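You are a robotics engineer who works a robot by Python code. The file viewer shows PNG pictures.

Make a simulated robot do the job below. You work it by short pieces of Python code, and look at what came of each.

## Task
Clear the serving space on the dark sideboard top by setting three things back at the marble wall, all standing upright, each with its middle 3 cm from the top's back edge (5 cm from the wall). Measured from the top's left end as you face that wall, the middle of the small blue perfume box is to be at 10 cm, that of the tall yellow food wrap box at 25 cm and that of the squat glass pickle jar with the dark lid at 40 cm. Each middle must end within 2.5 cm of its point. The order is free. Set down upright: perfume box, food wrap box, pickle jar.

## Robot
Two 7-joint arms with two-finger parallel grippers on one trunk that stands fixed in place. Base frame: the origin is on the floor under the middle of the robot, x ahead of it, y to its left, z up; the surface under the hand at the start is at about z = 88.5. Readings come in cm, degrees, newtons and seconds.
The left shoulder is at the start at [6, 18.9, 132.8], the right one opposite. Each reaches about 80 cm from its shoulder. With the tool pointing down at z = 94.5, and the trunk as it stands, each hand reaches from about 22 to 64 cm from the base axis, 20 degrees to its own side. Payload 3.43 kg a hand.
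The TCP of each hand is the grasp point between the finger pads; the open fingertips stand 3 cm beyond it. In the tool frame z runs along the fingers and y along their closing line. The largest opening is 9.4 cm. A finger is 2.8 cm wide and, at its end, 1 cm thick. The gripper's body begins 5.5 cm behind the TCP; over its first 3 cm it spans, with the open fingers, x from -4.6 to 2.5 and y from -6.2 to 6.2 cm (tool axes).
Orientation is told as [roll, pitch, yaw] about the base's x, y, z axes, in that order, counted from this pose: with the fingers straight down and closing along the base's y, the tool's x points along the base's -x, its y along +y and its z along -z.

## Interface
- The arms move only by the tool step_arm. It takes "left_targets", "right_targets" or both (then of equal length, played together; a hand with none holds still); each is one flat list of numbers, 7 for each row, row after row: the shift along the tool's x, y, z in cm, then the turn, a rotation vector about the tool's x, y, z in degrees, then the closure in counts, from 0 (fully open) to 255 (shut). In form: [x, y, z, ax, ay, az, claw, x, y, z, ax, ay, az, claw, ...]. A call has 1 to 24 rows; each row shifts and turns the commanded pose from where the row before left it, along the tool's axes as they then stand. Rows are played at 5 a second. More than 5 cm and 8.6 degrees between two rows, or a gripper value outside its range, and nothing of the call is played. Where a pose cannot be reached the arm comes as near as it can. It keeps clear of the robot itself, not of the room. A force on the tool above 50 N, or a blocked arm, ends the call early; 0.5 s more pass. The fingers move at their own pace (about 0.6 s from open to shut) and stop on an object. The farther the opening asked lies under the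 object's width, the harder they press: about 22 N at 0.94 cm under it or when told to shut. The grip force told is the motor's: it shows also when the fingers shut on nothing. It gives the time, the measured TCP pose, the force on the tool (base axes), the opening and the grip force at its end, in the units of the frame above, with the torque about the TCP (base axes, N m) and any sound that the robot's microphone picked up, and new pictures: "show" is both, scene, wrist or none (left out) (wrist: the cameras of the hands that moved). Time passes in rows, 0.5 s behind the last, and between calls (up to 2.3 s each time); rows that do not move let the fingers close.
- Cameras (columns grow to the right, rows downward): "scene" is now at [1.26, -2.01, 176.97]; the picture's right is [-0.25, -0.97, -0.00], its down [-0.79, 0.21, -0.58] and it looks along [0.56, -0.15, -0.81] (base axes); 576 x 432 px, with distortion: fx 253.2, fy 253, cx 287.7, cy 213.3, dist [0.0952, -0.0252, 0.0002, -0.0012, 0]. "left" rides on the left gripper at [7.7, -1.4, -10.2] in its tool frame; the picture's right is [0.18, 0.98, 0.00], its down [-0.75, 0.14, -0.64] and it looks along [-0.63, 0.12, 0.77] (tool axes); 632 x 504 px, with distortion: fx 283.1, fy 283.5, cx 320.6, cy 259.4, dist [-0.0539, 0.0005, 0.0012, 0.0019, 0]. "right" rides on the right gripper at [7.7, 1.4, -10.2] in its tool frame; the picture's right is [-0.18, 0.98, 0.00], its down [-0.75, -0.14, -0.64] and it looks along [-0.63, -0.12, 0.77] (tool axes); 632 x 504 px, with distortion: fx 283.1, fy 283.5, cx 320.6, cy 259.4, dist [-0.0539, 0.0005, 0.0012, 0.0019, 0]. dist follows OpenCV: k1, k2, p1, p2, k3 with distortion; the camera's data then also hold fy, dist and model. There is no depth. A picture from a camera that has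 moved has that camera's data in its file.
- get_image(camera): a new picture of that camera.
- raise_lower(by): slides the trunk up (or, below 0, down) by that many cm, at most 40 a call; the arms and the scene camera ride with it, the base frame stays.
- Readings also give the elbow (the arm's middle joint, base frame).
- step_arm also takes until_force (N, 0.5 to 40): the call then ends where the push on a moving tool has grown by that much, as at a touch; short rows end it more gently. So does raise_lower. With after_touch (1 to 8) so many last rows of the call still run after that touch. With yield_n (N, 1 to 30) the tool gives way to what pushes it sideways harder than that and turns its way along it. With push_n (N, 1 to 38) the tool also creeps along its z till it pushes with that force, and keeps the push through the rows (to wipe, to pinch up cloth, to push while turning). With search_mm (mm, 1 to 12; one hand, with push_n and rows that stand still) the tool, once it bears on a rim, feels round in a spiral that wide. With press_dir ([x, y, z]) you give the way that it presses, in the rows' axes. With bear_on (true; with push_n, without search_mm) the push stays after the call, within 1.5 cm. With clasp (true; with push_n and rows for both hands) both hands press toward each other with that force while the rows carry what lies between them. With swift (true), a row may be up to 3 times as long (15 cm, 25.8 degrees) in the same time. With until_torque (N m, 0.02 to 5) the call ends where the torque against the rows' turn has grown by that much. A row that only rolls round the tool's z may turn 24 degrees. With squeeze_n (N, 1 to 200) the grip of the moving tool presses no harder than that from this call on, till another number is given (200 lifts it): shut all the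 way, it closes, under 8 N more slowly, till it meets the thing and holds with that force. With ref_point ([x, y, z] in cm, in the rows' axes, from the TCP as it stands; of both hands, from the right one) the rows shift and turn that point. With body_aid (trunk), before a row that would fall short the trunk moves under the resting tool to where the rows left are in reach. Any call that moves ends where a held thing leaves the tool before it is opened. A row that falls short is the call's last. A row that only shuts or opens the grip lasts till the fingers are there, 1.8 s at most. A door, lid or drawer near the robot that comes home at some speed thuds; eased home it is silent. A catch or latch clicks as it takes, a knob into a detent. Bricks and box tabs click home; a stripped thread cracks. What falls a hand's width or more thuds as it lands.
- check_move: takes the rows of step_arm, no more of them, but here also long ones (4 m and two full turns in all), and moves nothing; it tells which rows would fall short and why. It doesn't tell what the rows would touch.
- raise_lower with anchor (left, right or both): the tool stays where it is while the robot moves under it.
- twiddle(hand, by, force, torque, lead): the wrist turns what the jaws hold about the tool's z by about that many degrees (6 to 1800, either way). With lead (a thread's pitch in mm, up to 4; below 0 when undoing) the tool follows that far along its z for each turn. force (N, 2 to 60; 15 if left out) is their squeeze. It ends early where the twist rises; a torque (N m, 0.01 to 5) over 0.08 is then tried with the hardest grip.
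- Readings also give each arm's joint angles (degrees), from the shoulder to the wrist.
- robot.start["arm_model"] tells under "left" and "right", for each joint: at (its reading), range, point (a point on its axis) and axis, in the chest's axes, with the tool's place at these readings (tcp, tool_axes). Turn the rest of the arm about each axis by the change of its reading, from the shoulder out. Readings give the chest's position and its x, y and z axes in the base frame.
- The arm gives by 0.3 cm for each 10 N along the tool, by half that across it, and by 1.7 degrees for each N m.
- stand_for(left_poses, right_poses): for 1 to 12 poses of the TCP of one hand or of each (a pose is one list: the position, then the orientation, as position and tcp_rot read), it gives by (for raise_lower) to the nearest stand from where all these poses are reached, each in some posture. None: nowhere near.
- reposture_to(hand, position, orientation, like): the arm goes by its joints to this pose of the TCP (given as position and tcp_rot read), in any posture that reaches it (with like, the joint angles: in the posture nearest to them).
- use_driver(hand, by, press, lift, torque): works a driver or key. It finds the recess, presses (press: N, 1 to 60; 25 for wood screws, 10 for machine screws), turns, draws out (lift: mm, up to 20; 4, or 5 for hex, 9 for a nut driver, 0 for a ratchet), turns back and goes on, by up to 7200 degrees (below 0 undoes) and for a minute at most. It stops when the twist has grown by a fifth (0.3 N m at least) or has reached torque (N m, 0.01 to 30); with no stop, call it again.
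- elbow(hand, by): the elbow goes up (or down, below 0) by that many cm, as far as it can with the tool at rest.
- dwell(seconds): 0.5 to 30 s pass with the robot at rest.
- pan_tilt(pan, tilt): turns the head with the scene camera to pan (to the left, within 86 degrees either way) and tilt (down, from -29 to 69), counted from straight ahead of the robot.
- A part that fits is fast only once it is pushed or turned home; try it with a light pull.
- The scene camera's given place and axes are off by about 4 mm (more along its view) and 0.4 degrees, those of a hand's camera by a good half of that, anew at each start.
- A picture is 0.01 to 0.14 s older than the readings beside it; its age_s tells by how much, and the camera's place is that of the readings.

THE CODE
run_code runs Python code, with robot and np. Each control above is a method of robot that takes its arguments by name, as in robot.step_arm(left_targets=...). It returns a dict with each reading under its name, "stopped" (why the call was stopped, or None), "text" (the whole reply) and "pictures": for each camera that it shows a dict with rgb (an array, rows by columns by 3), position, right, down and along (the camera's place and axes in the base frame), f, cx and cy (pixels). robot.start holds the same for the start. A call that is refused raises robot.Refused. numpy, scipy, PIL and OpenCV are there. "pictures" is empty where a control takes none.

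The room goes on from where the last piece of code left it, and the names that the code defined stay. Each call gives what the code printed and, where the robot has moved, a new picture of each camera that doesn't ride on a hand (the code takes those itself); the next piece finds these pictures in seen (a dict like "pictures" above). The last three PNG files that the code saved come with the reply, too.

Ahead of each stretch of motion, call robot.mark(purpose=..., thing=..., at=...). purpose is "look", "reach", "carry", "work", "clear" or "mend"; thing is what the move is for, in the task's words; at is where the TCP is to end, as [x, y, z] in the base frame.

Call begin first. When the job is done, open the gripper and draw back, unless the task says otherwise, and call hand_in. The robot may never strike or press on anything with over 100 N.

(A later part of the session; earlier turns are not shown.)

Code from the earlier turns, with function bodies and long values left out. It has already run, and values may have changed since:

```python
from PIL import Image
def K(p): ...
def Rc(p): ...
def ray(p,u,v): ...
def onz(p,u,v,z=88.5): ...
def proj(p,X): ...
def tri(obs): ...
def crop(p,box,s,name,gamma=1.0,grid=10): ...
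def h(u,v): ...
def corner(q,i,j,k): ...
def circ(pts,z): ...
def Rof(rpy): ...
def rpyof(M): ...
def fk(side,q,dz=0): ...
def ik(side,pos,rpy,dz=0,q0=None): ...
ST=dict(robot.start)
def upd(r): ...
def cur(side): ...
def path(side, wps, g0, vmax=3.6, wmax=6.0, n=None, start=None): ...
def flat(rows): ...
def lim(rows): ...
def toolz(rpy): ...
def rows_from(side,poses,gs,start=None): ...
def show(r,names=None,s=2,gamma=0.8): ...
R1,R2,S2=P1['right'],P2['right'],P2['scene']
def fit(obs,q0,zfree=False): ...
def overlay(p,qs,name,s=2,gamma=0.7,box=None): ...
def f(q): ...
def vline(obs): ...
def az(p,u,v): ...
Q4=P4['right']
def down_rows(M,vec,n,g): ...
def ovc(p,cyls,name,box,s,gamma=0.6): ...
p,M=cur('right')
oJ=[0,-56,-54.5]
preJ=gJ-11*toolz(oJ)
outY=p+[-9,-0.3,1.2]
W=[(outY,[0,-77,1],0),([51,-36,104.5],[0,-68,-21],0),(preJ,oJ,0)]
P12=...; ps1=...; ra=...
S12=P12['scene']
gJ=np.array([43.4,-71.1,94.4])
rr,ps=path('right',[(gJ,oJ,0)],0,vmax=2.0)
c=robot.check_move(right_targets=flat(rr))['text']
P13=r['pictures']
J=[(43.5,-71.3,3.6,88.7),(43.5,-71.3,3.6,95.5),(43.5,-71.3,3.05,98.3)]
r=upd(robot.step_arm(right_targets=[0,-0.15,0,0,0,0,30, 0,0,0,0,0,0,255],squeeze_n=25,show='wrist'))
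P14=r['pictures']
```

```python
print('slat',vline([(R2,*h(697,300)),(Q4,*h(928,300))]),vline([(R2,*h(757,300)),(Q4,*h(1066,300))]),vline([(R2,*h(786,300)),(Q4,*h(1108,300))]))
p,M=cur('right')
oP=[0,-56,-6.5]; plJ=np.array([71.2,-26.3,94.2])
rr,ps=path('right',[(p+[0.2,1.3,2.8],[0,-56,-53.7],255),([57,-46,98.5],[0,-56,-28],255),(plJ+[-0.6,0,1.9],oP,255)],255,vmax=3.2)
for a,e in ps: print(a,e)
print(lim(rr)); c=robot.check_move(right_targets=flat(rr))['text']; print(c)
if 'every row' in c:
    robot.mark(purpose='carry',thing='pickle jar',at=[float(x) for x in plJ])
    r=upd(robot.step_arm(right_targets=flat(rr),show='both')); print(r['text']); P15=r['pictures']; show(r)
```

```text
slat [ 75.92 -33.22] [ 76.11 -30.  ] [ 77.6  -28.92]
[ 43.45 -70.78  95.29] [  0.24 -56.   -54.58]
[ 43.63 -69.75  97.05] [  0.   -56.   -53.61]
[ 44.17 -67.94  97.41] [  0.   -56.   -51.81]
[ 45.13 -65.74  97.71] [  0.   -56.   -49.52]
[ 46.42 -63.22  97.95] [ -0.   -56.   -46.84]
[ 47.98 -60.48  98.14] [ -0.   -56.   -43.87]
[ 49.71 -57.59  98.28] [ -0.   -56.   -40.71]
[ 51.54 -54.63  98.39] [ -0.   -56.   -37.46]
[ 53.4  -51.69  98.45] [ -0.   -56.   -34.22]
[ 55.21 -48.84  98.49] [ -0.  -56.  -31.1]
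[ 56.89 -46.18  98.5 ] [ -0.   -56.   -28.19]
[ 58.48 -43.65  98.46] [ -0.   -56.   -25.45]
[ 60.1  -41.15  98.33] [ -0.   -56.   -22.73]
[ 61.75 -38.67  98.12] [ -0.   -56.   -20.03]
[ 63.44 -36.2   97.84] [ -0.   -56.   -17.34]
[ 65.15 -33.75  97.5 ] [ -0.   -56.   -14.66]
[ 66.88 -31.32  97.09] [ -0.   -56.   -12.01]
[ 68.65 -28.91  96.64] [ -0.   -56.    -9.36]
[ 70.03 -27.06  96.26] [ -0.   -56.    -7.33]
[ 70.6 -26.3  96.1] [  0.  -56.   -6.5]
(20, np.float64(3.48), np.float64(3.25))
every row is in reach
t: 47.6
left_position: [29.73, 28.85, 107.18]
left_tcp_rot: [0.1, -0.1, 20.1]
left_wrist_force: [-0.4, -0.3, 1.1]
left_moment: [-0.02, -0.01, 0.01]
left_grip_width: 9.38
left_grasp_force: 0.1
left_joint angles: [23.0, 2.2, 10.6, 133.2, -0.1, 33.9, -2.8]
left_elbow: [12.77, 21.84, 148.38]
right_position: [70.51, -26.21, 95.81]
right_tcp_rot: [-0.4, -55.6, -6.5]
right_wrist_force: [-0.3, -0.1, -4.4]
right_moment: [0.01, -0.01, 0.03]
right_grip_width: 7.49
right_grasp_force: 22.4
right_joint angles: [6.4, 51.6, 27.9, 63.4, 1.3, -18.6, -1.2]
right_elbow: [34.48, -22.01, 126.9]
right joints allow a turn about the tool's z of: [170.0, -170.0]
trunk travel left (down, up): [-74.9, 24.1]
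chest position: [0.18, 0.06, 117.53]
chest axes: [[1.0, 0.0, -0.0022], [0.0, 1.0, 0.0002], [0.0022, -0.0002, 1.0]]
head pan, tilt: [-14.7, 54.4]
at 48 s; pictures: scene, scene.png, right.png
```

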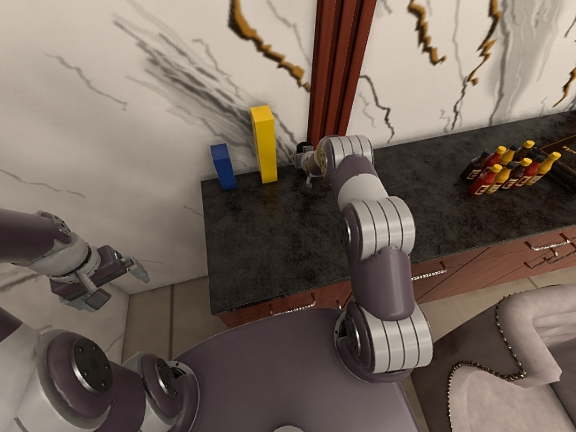

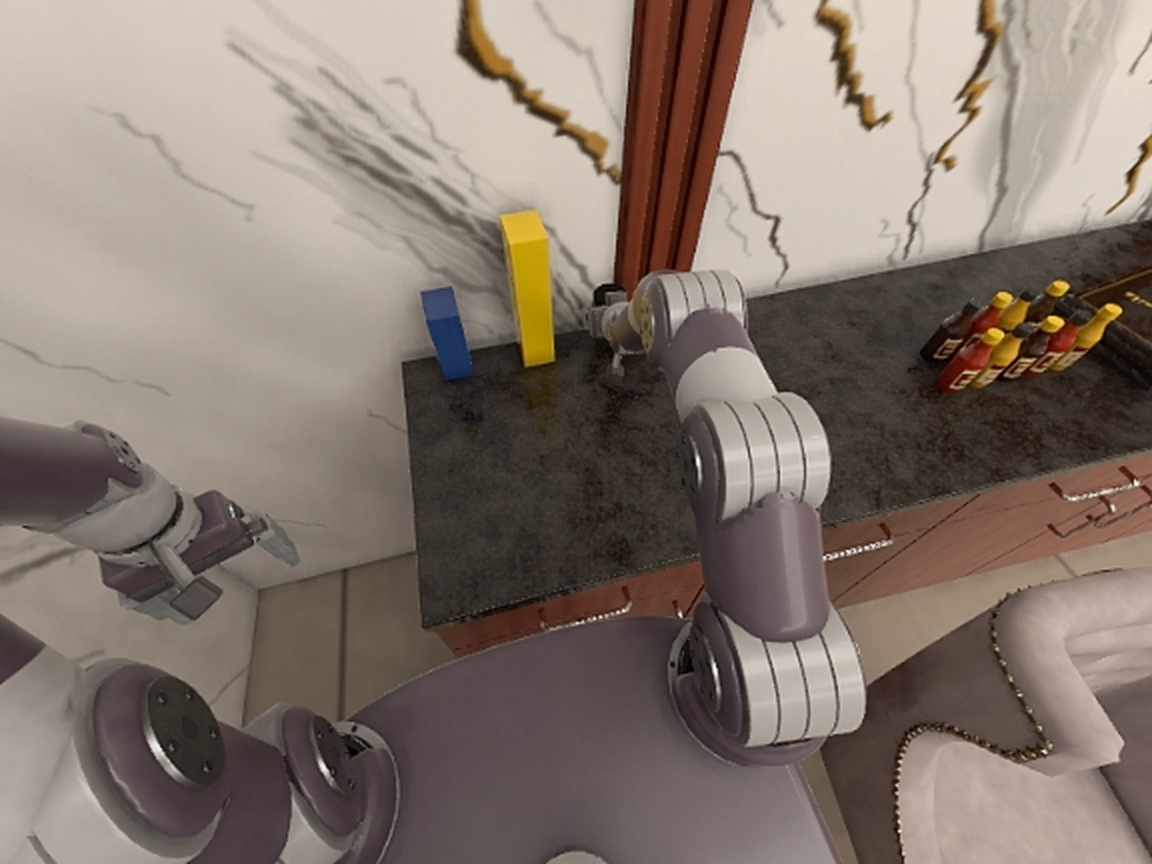

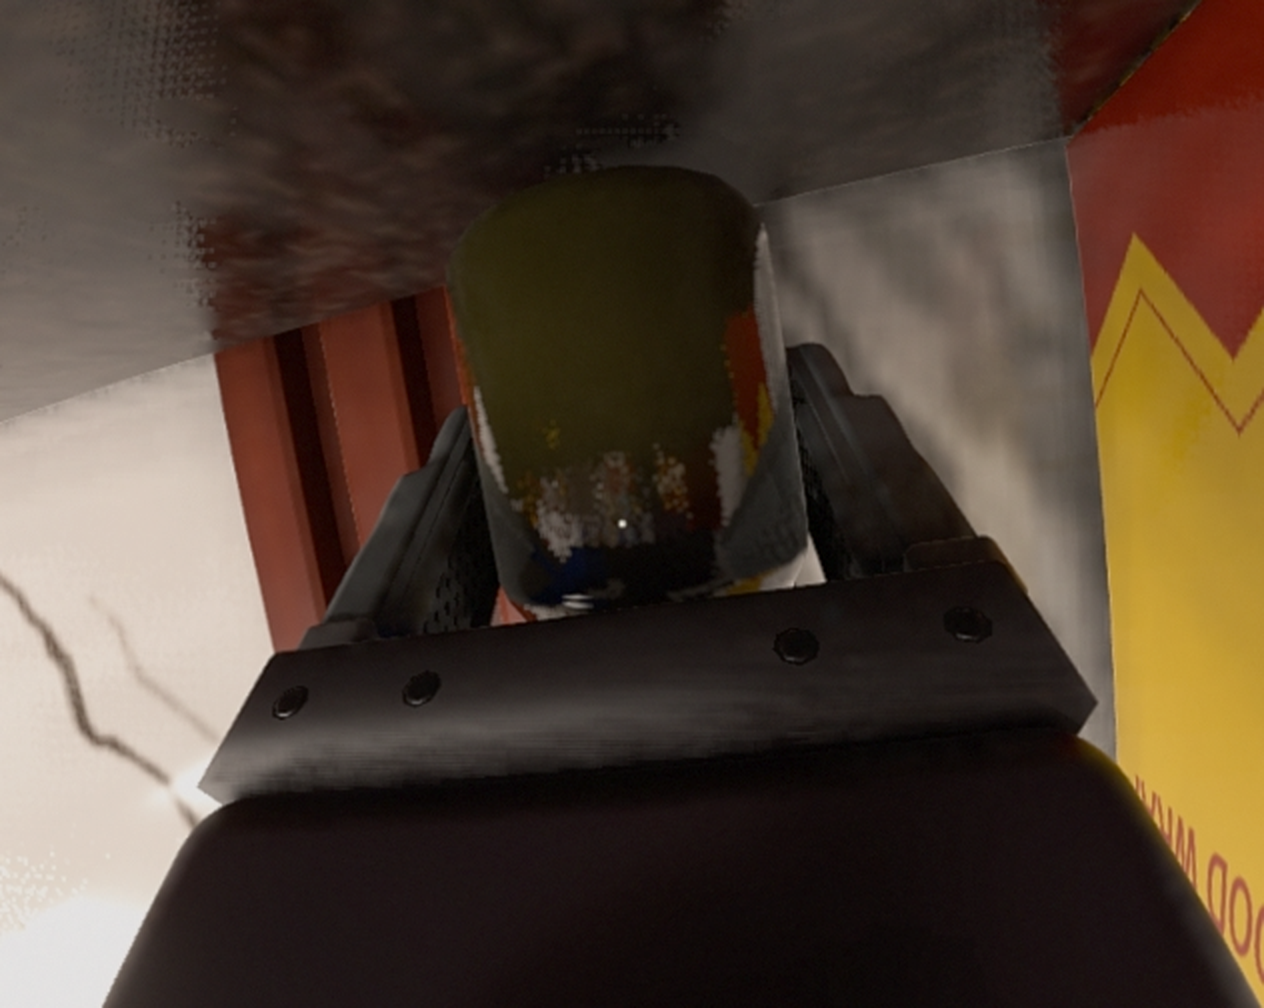

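```python
p,M=cur('right')
rr=np.vstack([down_rows(M,[0.95,-0.15,-1.0],3,255),down_rows(M,[0,0,-1.4],7,255)])
robot.mark(purpose='carry',thing='pickle jar',at=[71.45,-26.4,94.2])
r=upd(robot.step_arm(right_targets=flat(rr),until_force=5.5,show='wrist')); print(r['text']); show(r)
```

```text
t: 49.9
left_position: [29.74, 28.85, 107.17]
left_tcp_rot: [0.1, -0.1, 20.1]
left_wrist_force: [-0.1, 0.2, 1.0]
left_moment: [0.0, -0.01, -0.01]
left_grip_width: 9.38
left_grasp_force: 0.1
left_joint angles: [23.0, 2.2, 10.6, 133.1, -0.1, 33.9, -2.8]
left_elbow: [13.16, 21.82, 148.2]
right_position: [71.58, -26.47, 94.19]
right_tcp_rot: [-0.2, -55.7, -6.5]
right_wrist_force: [1.5, 0.1, -2.5]
right_moment: [0.04, 0.07, -0.03]
right_grip_width: 7.49
right_grasp_force: 22.1
right_joint angles: [6.4, 56.2, 26.4, 59.4, 1.2, -17.9, -1.0]
right_elbow: [34.99, -22.31, 125.04]
right joints allow a turn about the tool's z of: [170.0, -170.0]
trunk travel left (down, up): [-74.9, 24.1]
chest position: [0.18, 0.06, 117.52]
chest axes: [[1.0, 0.0, -0.0021], [0.0, 1.0, 0.0001], [0.0021, -0.0001, 1.0]]
head pan, tilt: [-14.7, 54.4]
stopped in row 9 (right hand): the force on the tool changed by as much as was asked; the commanded pose now lies on the row's line, as far along as the tool got
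at 50 s; pictures: scene, right.png
```

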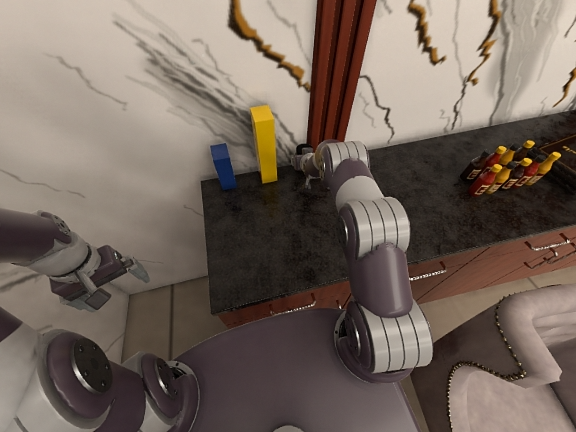

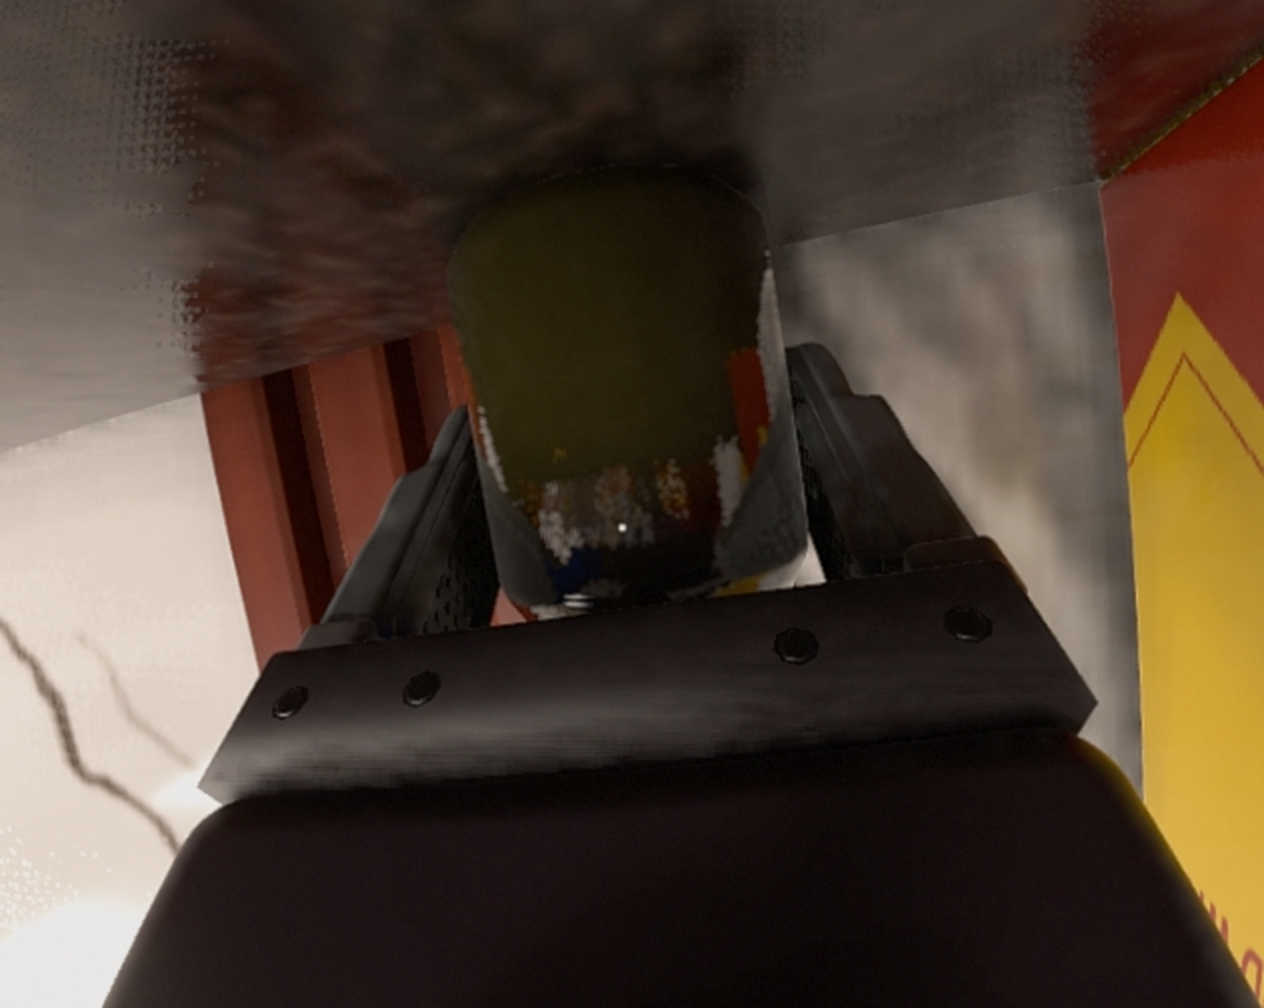

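```python
p,M=cur('right')
endp=np.array([51,-29,105.])
robot.mark(purpose='clear',thing='pickle jar',at=[float(x) for x in endp])
r=upd(robot.step_arm(right_targets=[0,0,0,0,0,0,0],show='wrist')); print(r['right_grip_width'],r['right_position'],r['right_tcp_rot'],r['right_wrist_force'],r['stopped'])
if r['right_grip_width']>9:
    p,M=cur('right')
    ra,ps1=path('right',[(p-9*M[:,2],[0,-56,-6.5],0),(endp,[0,-56,-10],0)],0,vmax=3.0)
    for a,e in ps1: print(a,e)
    c=robot.check_move(right_targets=flat(ra))['text']; print(c)
    if 'every row' in c:
        r=upd(robot.step_arm(right_targets=flat(ra),show='both')); print(r['text']); P16=r['pictures']; show(r)
        crop(P16['scene'],(190,95,350,205),7,'a.png',0.7)
```

```text
9.34 [71.49, -26.37, 94.11] [-0.2, -55.6, -6.6] [-0.3, 0.1, 0.5] None
[ 70.75 -26.18  94.69] [ -0.17 -55.66  -6.57]
[ 68.95 -25.82  96.06] [ -0.1  -55.8   -6.53]
[ 66.57 -25.56  97.71] [ -0.03 -55.94  -6.5 ]
[ 64.13 -25.49  99.18] [ -0.  -56.   -6.5]
[ 61.65 -25.63 100.52] [  0.   -56.    -6.67]
[ 59.12 -26.07 101.78] [  0.   -56.    -7.15]
[ 56.54 -26.76 102.95] [  0.   -56.    -7.89]
[ 53.92 -27.71 104.  ] [  0.   -56.    -8.82]
[ 51.86 -28.6  104.73] [  0.   -56.    -9.64]
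[ 51. -29. 105.] [  0. -56. -10.]
every row is in reach
t: 53.1
left_position: [29.72, 28.86, 107.18]
left_tcp_rot: [0.1, -0.1, 20.1]
left_wrist_force: [0.3, -0.6, 0.6]
left_moment: [0.01, 0.0, -0.04]
left_grip_width: 9.38
left_grasp_force: 0.0
left_joint angles: [22.9, 2.4, 10.6, 133.0, -0.1, 33.9, -2.7]
left_elbow: [12.89, 21.81, 148.34]
right_position: [51.03, -29.1, 104.81]
right_tcp_rot: [-0.2, -56.0, -9.7]
right_wrist_force: [-0.5, 0.2, -0.1]
right_moment: [-0.02, -0.01, 0.01]
right_grip_width: 9.34
right_grasp_force: 0.1
right_joint angles: [14.6, 7.3, 43.9, 108.9, -6.7, -36.3, 2.6]
right_elbow: [22.15, -23.08, 140.71]
right joints allow a turn about the tool's z of: [170.0, -170.0]
trunk travel left (down, up): [-74.9, 24.1]
chest position: [0.13, 0.06, 117.66]
chest axes: [[1.0, 0.0, -0.0011], [0.0, 1.0, 0.0], [0.0011, 0.0, 1.0]]
head pan, tilt: [-14.7, 54.4]
at 53 s; pictures: scene, scene.png, right.png, a.png
```

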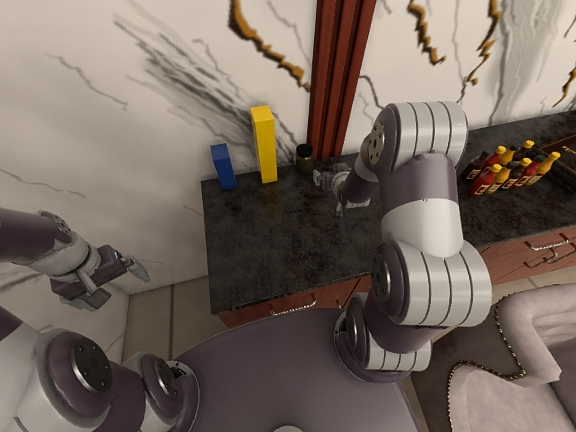

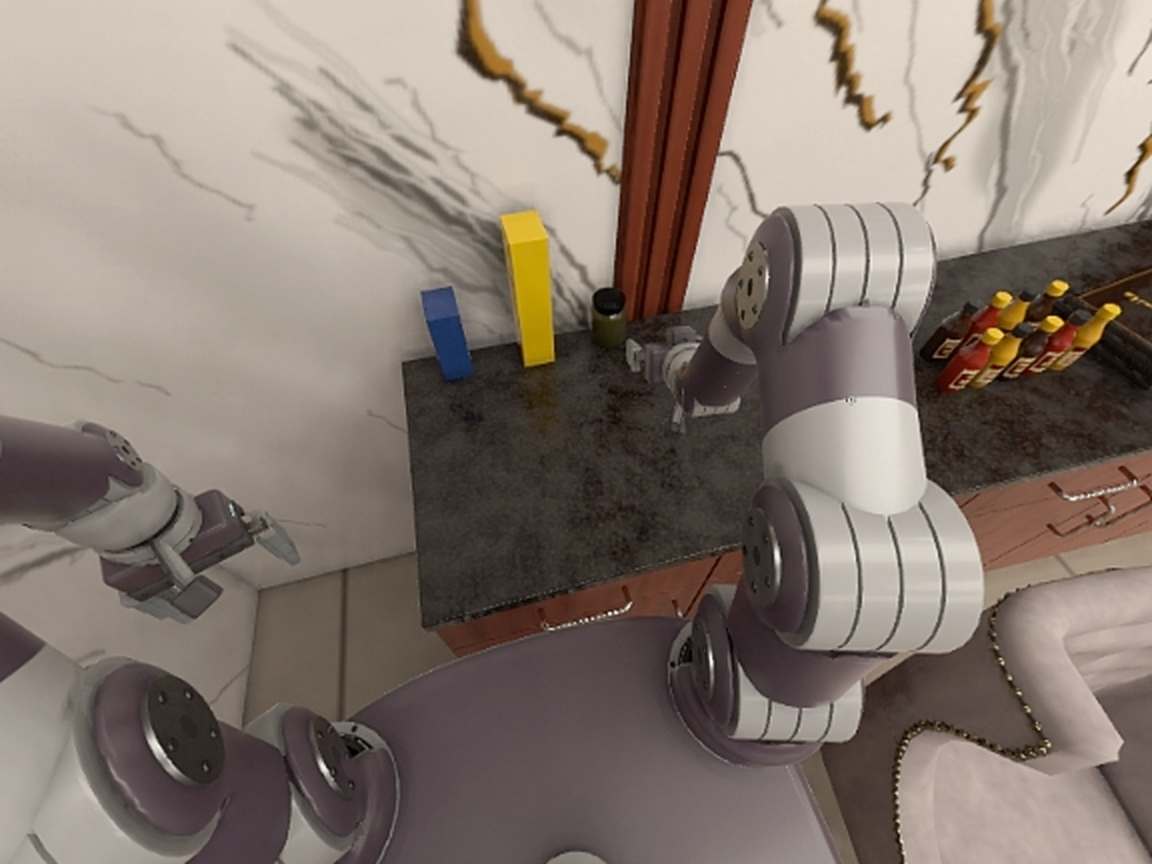

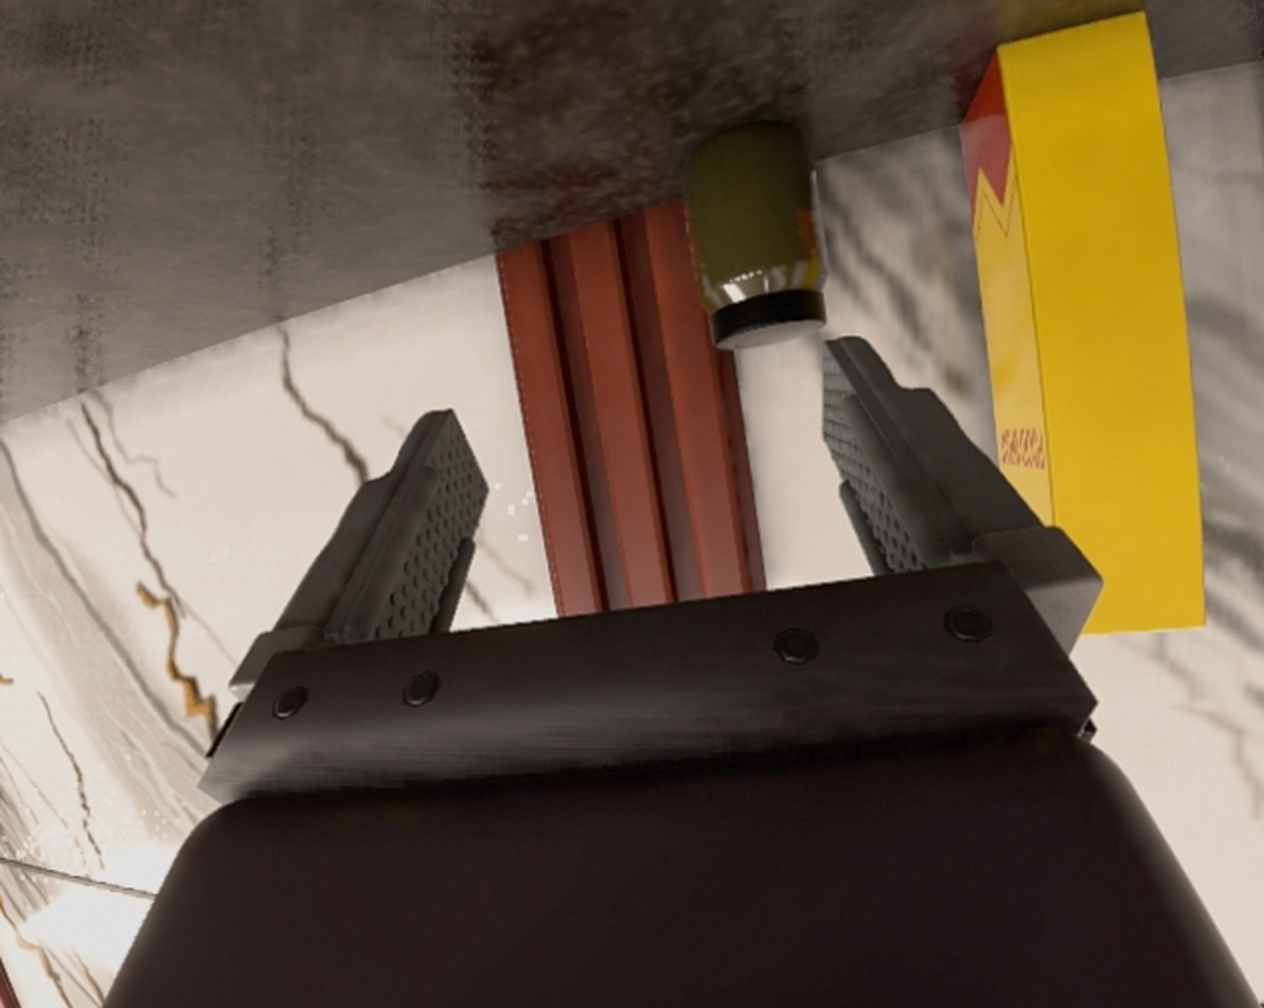

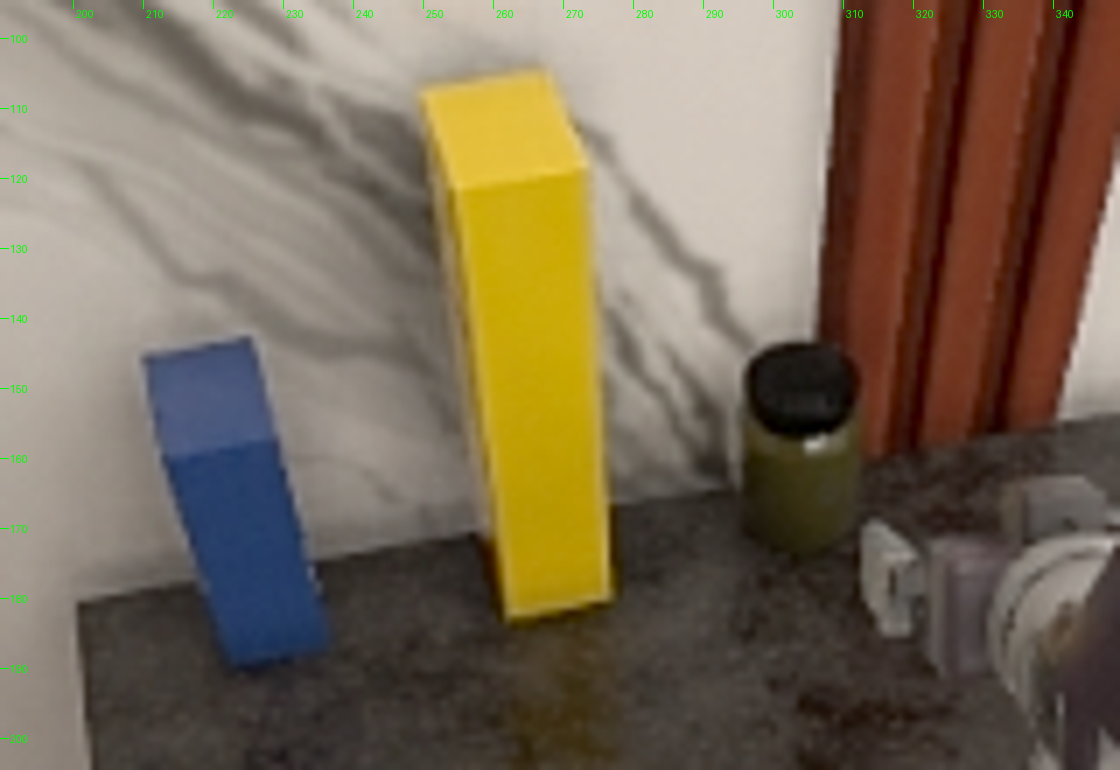

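```python
SF=P16['scene'];RF=P16['right']
cn=onz(SF,200.6,180.5); e1=onz(SF,285,165.7); e2=onz(SF,345,154.7); print('corner',cn,'edge',e1,e2)
b=fit([(SF,(-1,1,0),(222.3,189.7)),(SF,(-1,-1,0),(236.8,187.2)),(SF,(-1,1,1),(213,159.7)),(SF,(-1,-1,1),(228.7,157)),(SF,(1,1,1),(209.8,145.3)),(SF,(1,-1,1),(225.3,142.5))],[72,3.5,0,7.4,5.2,14.7])[0]
y=fit([(SF,(-1,1,0),(261.6,183.3)),(SF,(-1,-1,0),(277,180.3)),(SF,(-1,1,1),(254.7,121.3)),(SF,(-1,-1,1),(273.3,118)),(SF,(1,1,1),(249.7,107.3)),(SF,(1,-1,1),(267.7,104.5))],[72,-11.5,0,7.2,5.8,27])[0]
j=onz(SF,304,148.7,98.3)
print(b,y,j)
for n_,q in (('perfume',b),('wrap',y),('jar',j)): print(n_,'from left',round(cn[1]-q[1],1),'from back',round((cn[0]+e1[0])/2-q[0],1))
print('hand cam: jar',onz(RF,*h(772,335),98.3),'yellow',onz(RF,*h(999,46)),onz(RF,*h(1144,12)),onz(RF,*h(960,123)),'edge',onz(RF,*h(880,145)))
print('bottles change',np.abs(SF['rgb'][140:195,485:560].astype(int)-S2['rgb'][140:195,485:560]).mean())
```

```text
corner [75.49 13.48 88.5 ] edge [ 75.35 -20.14  88.5 ] [ 75.17 -46.23  88.5 ]
[72.46  3.4   1.78  7.49  5.26 15.01] [ 71.93 -12.02   1.16   7.27   5.83  27.13] [ 72.33 -26.79  98.3 ]
perfume from left 10.1 from back 3.0
wrap from left 25.5 from back 3.5
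jar from left 40.3 from back 3.1
hand cam: jar [ 71.36 -26.28  98.3 ] yellow [ 67.56 -14.88  88.5 ] [67.48 -9.12 88.5 ] [ 74.07 -14.93  88.5 ] edge [ 74.35 -19.05  88.5 ]
bottles change 2.29389898989899
at 53 s; pictures: none, as the robot has not moved
```

Request:
hand_in()

```text
Handed in.
```

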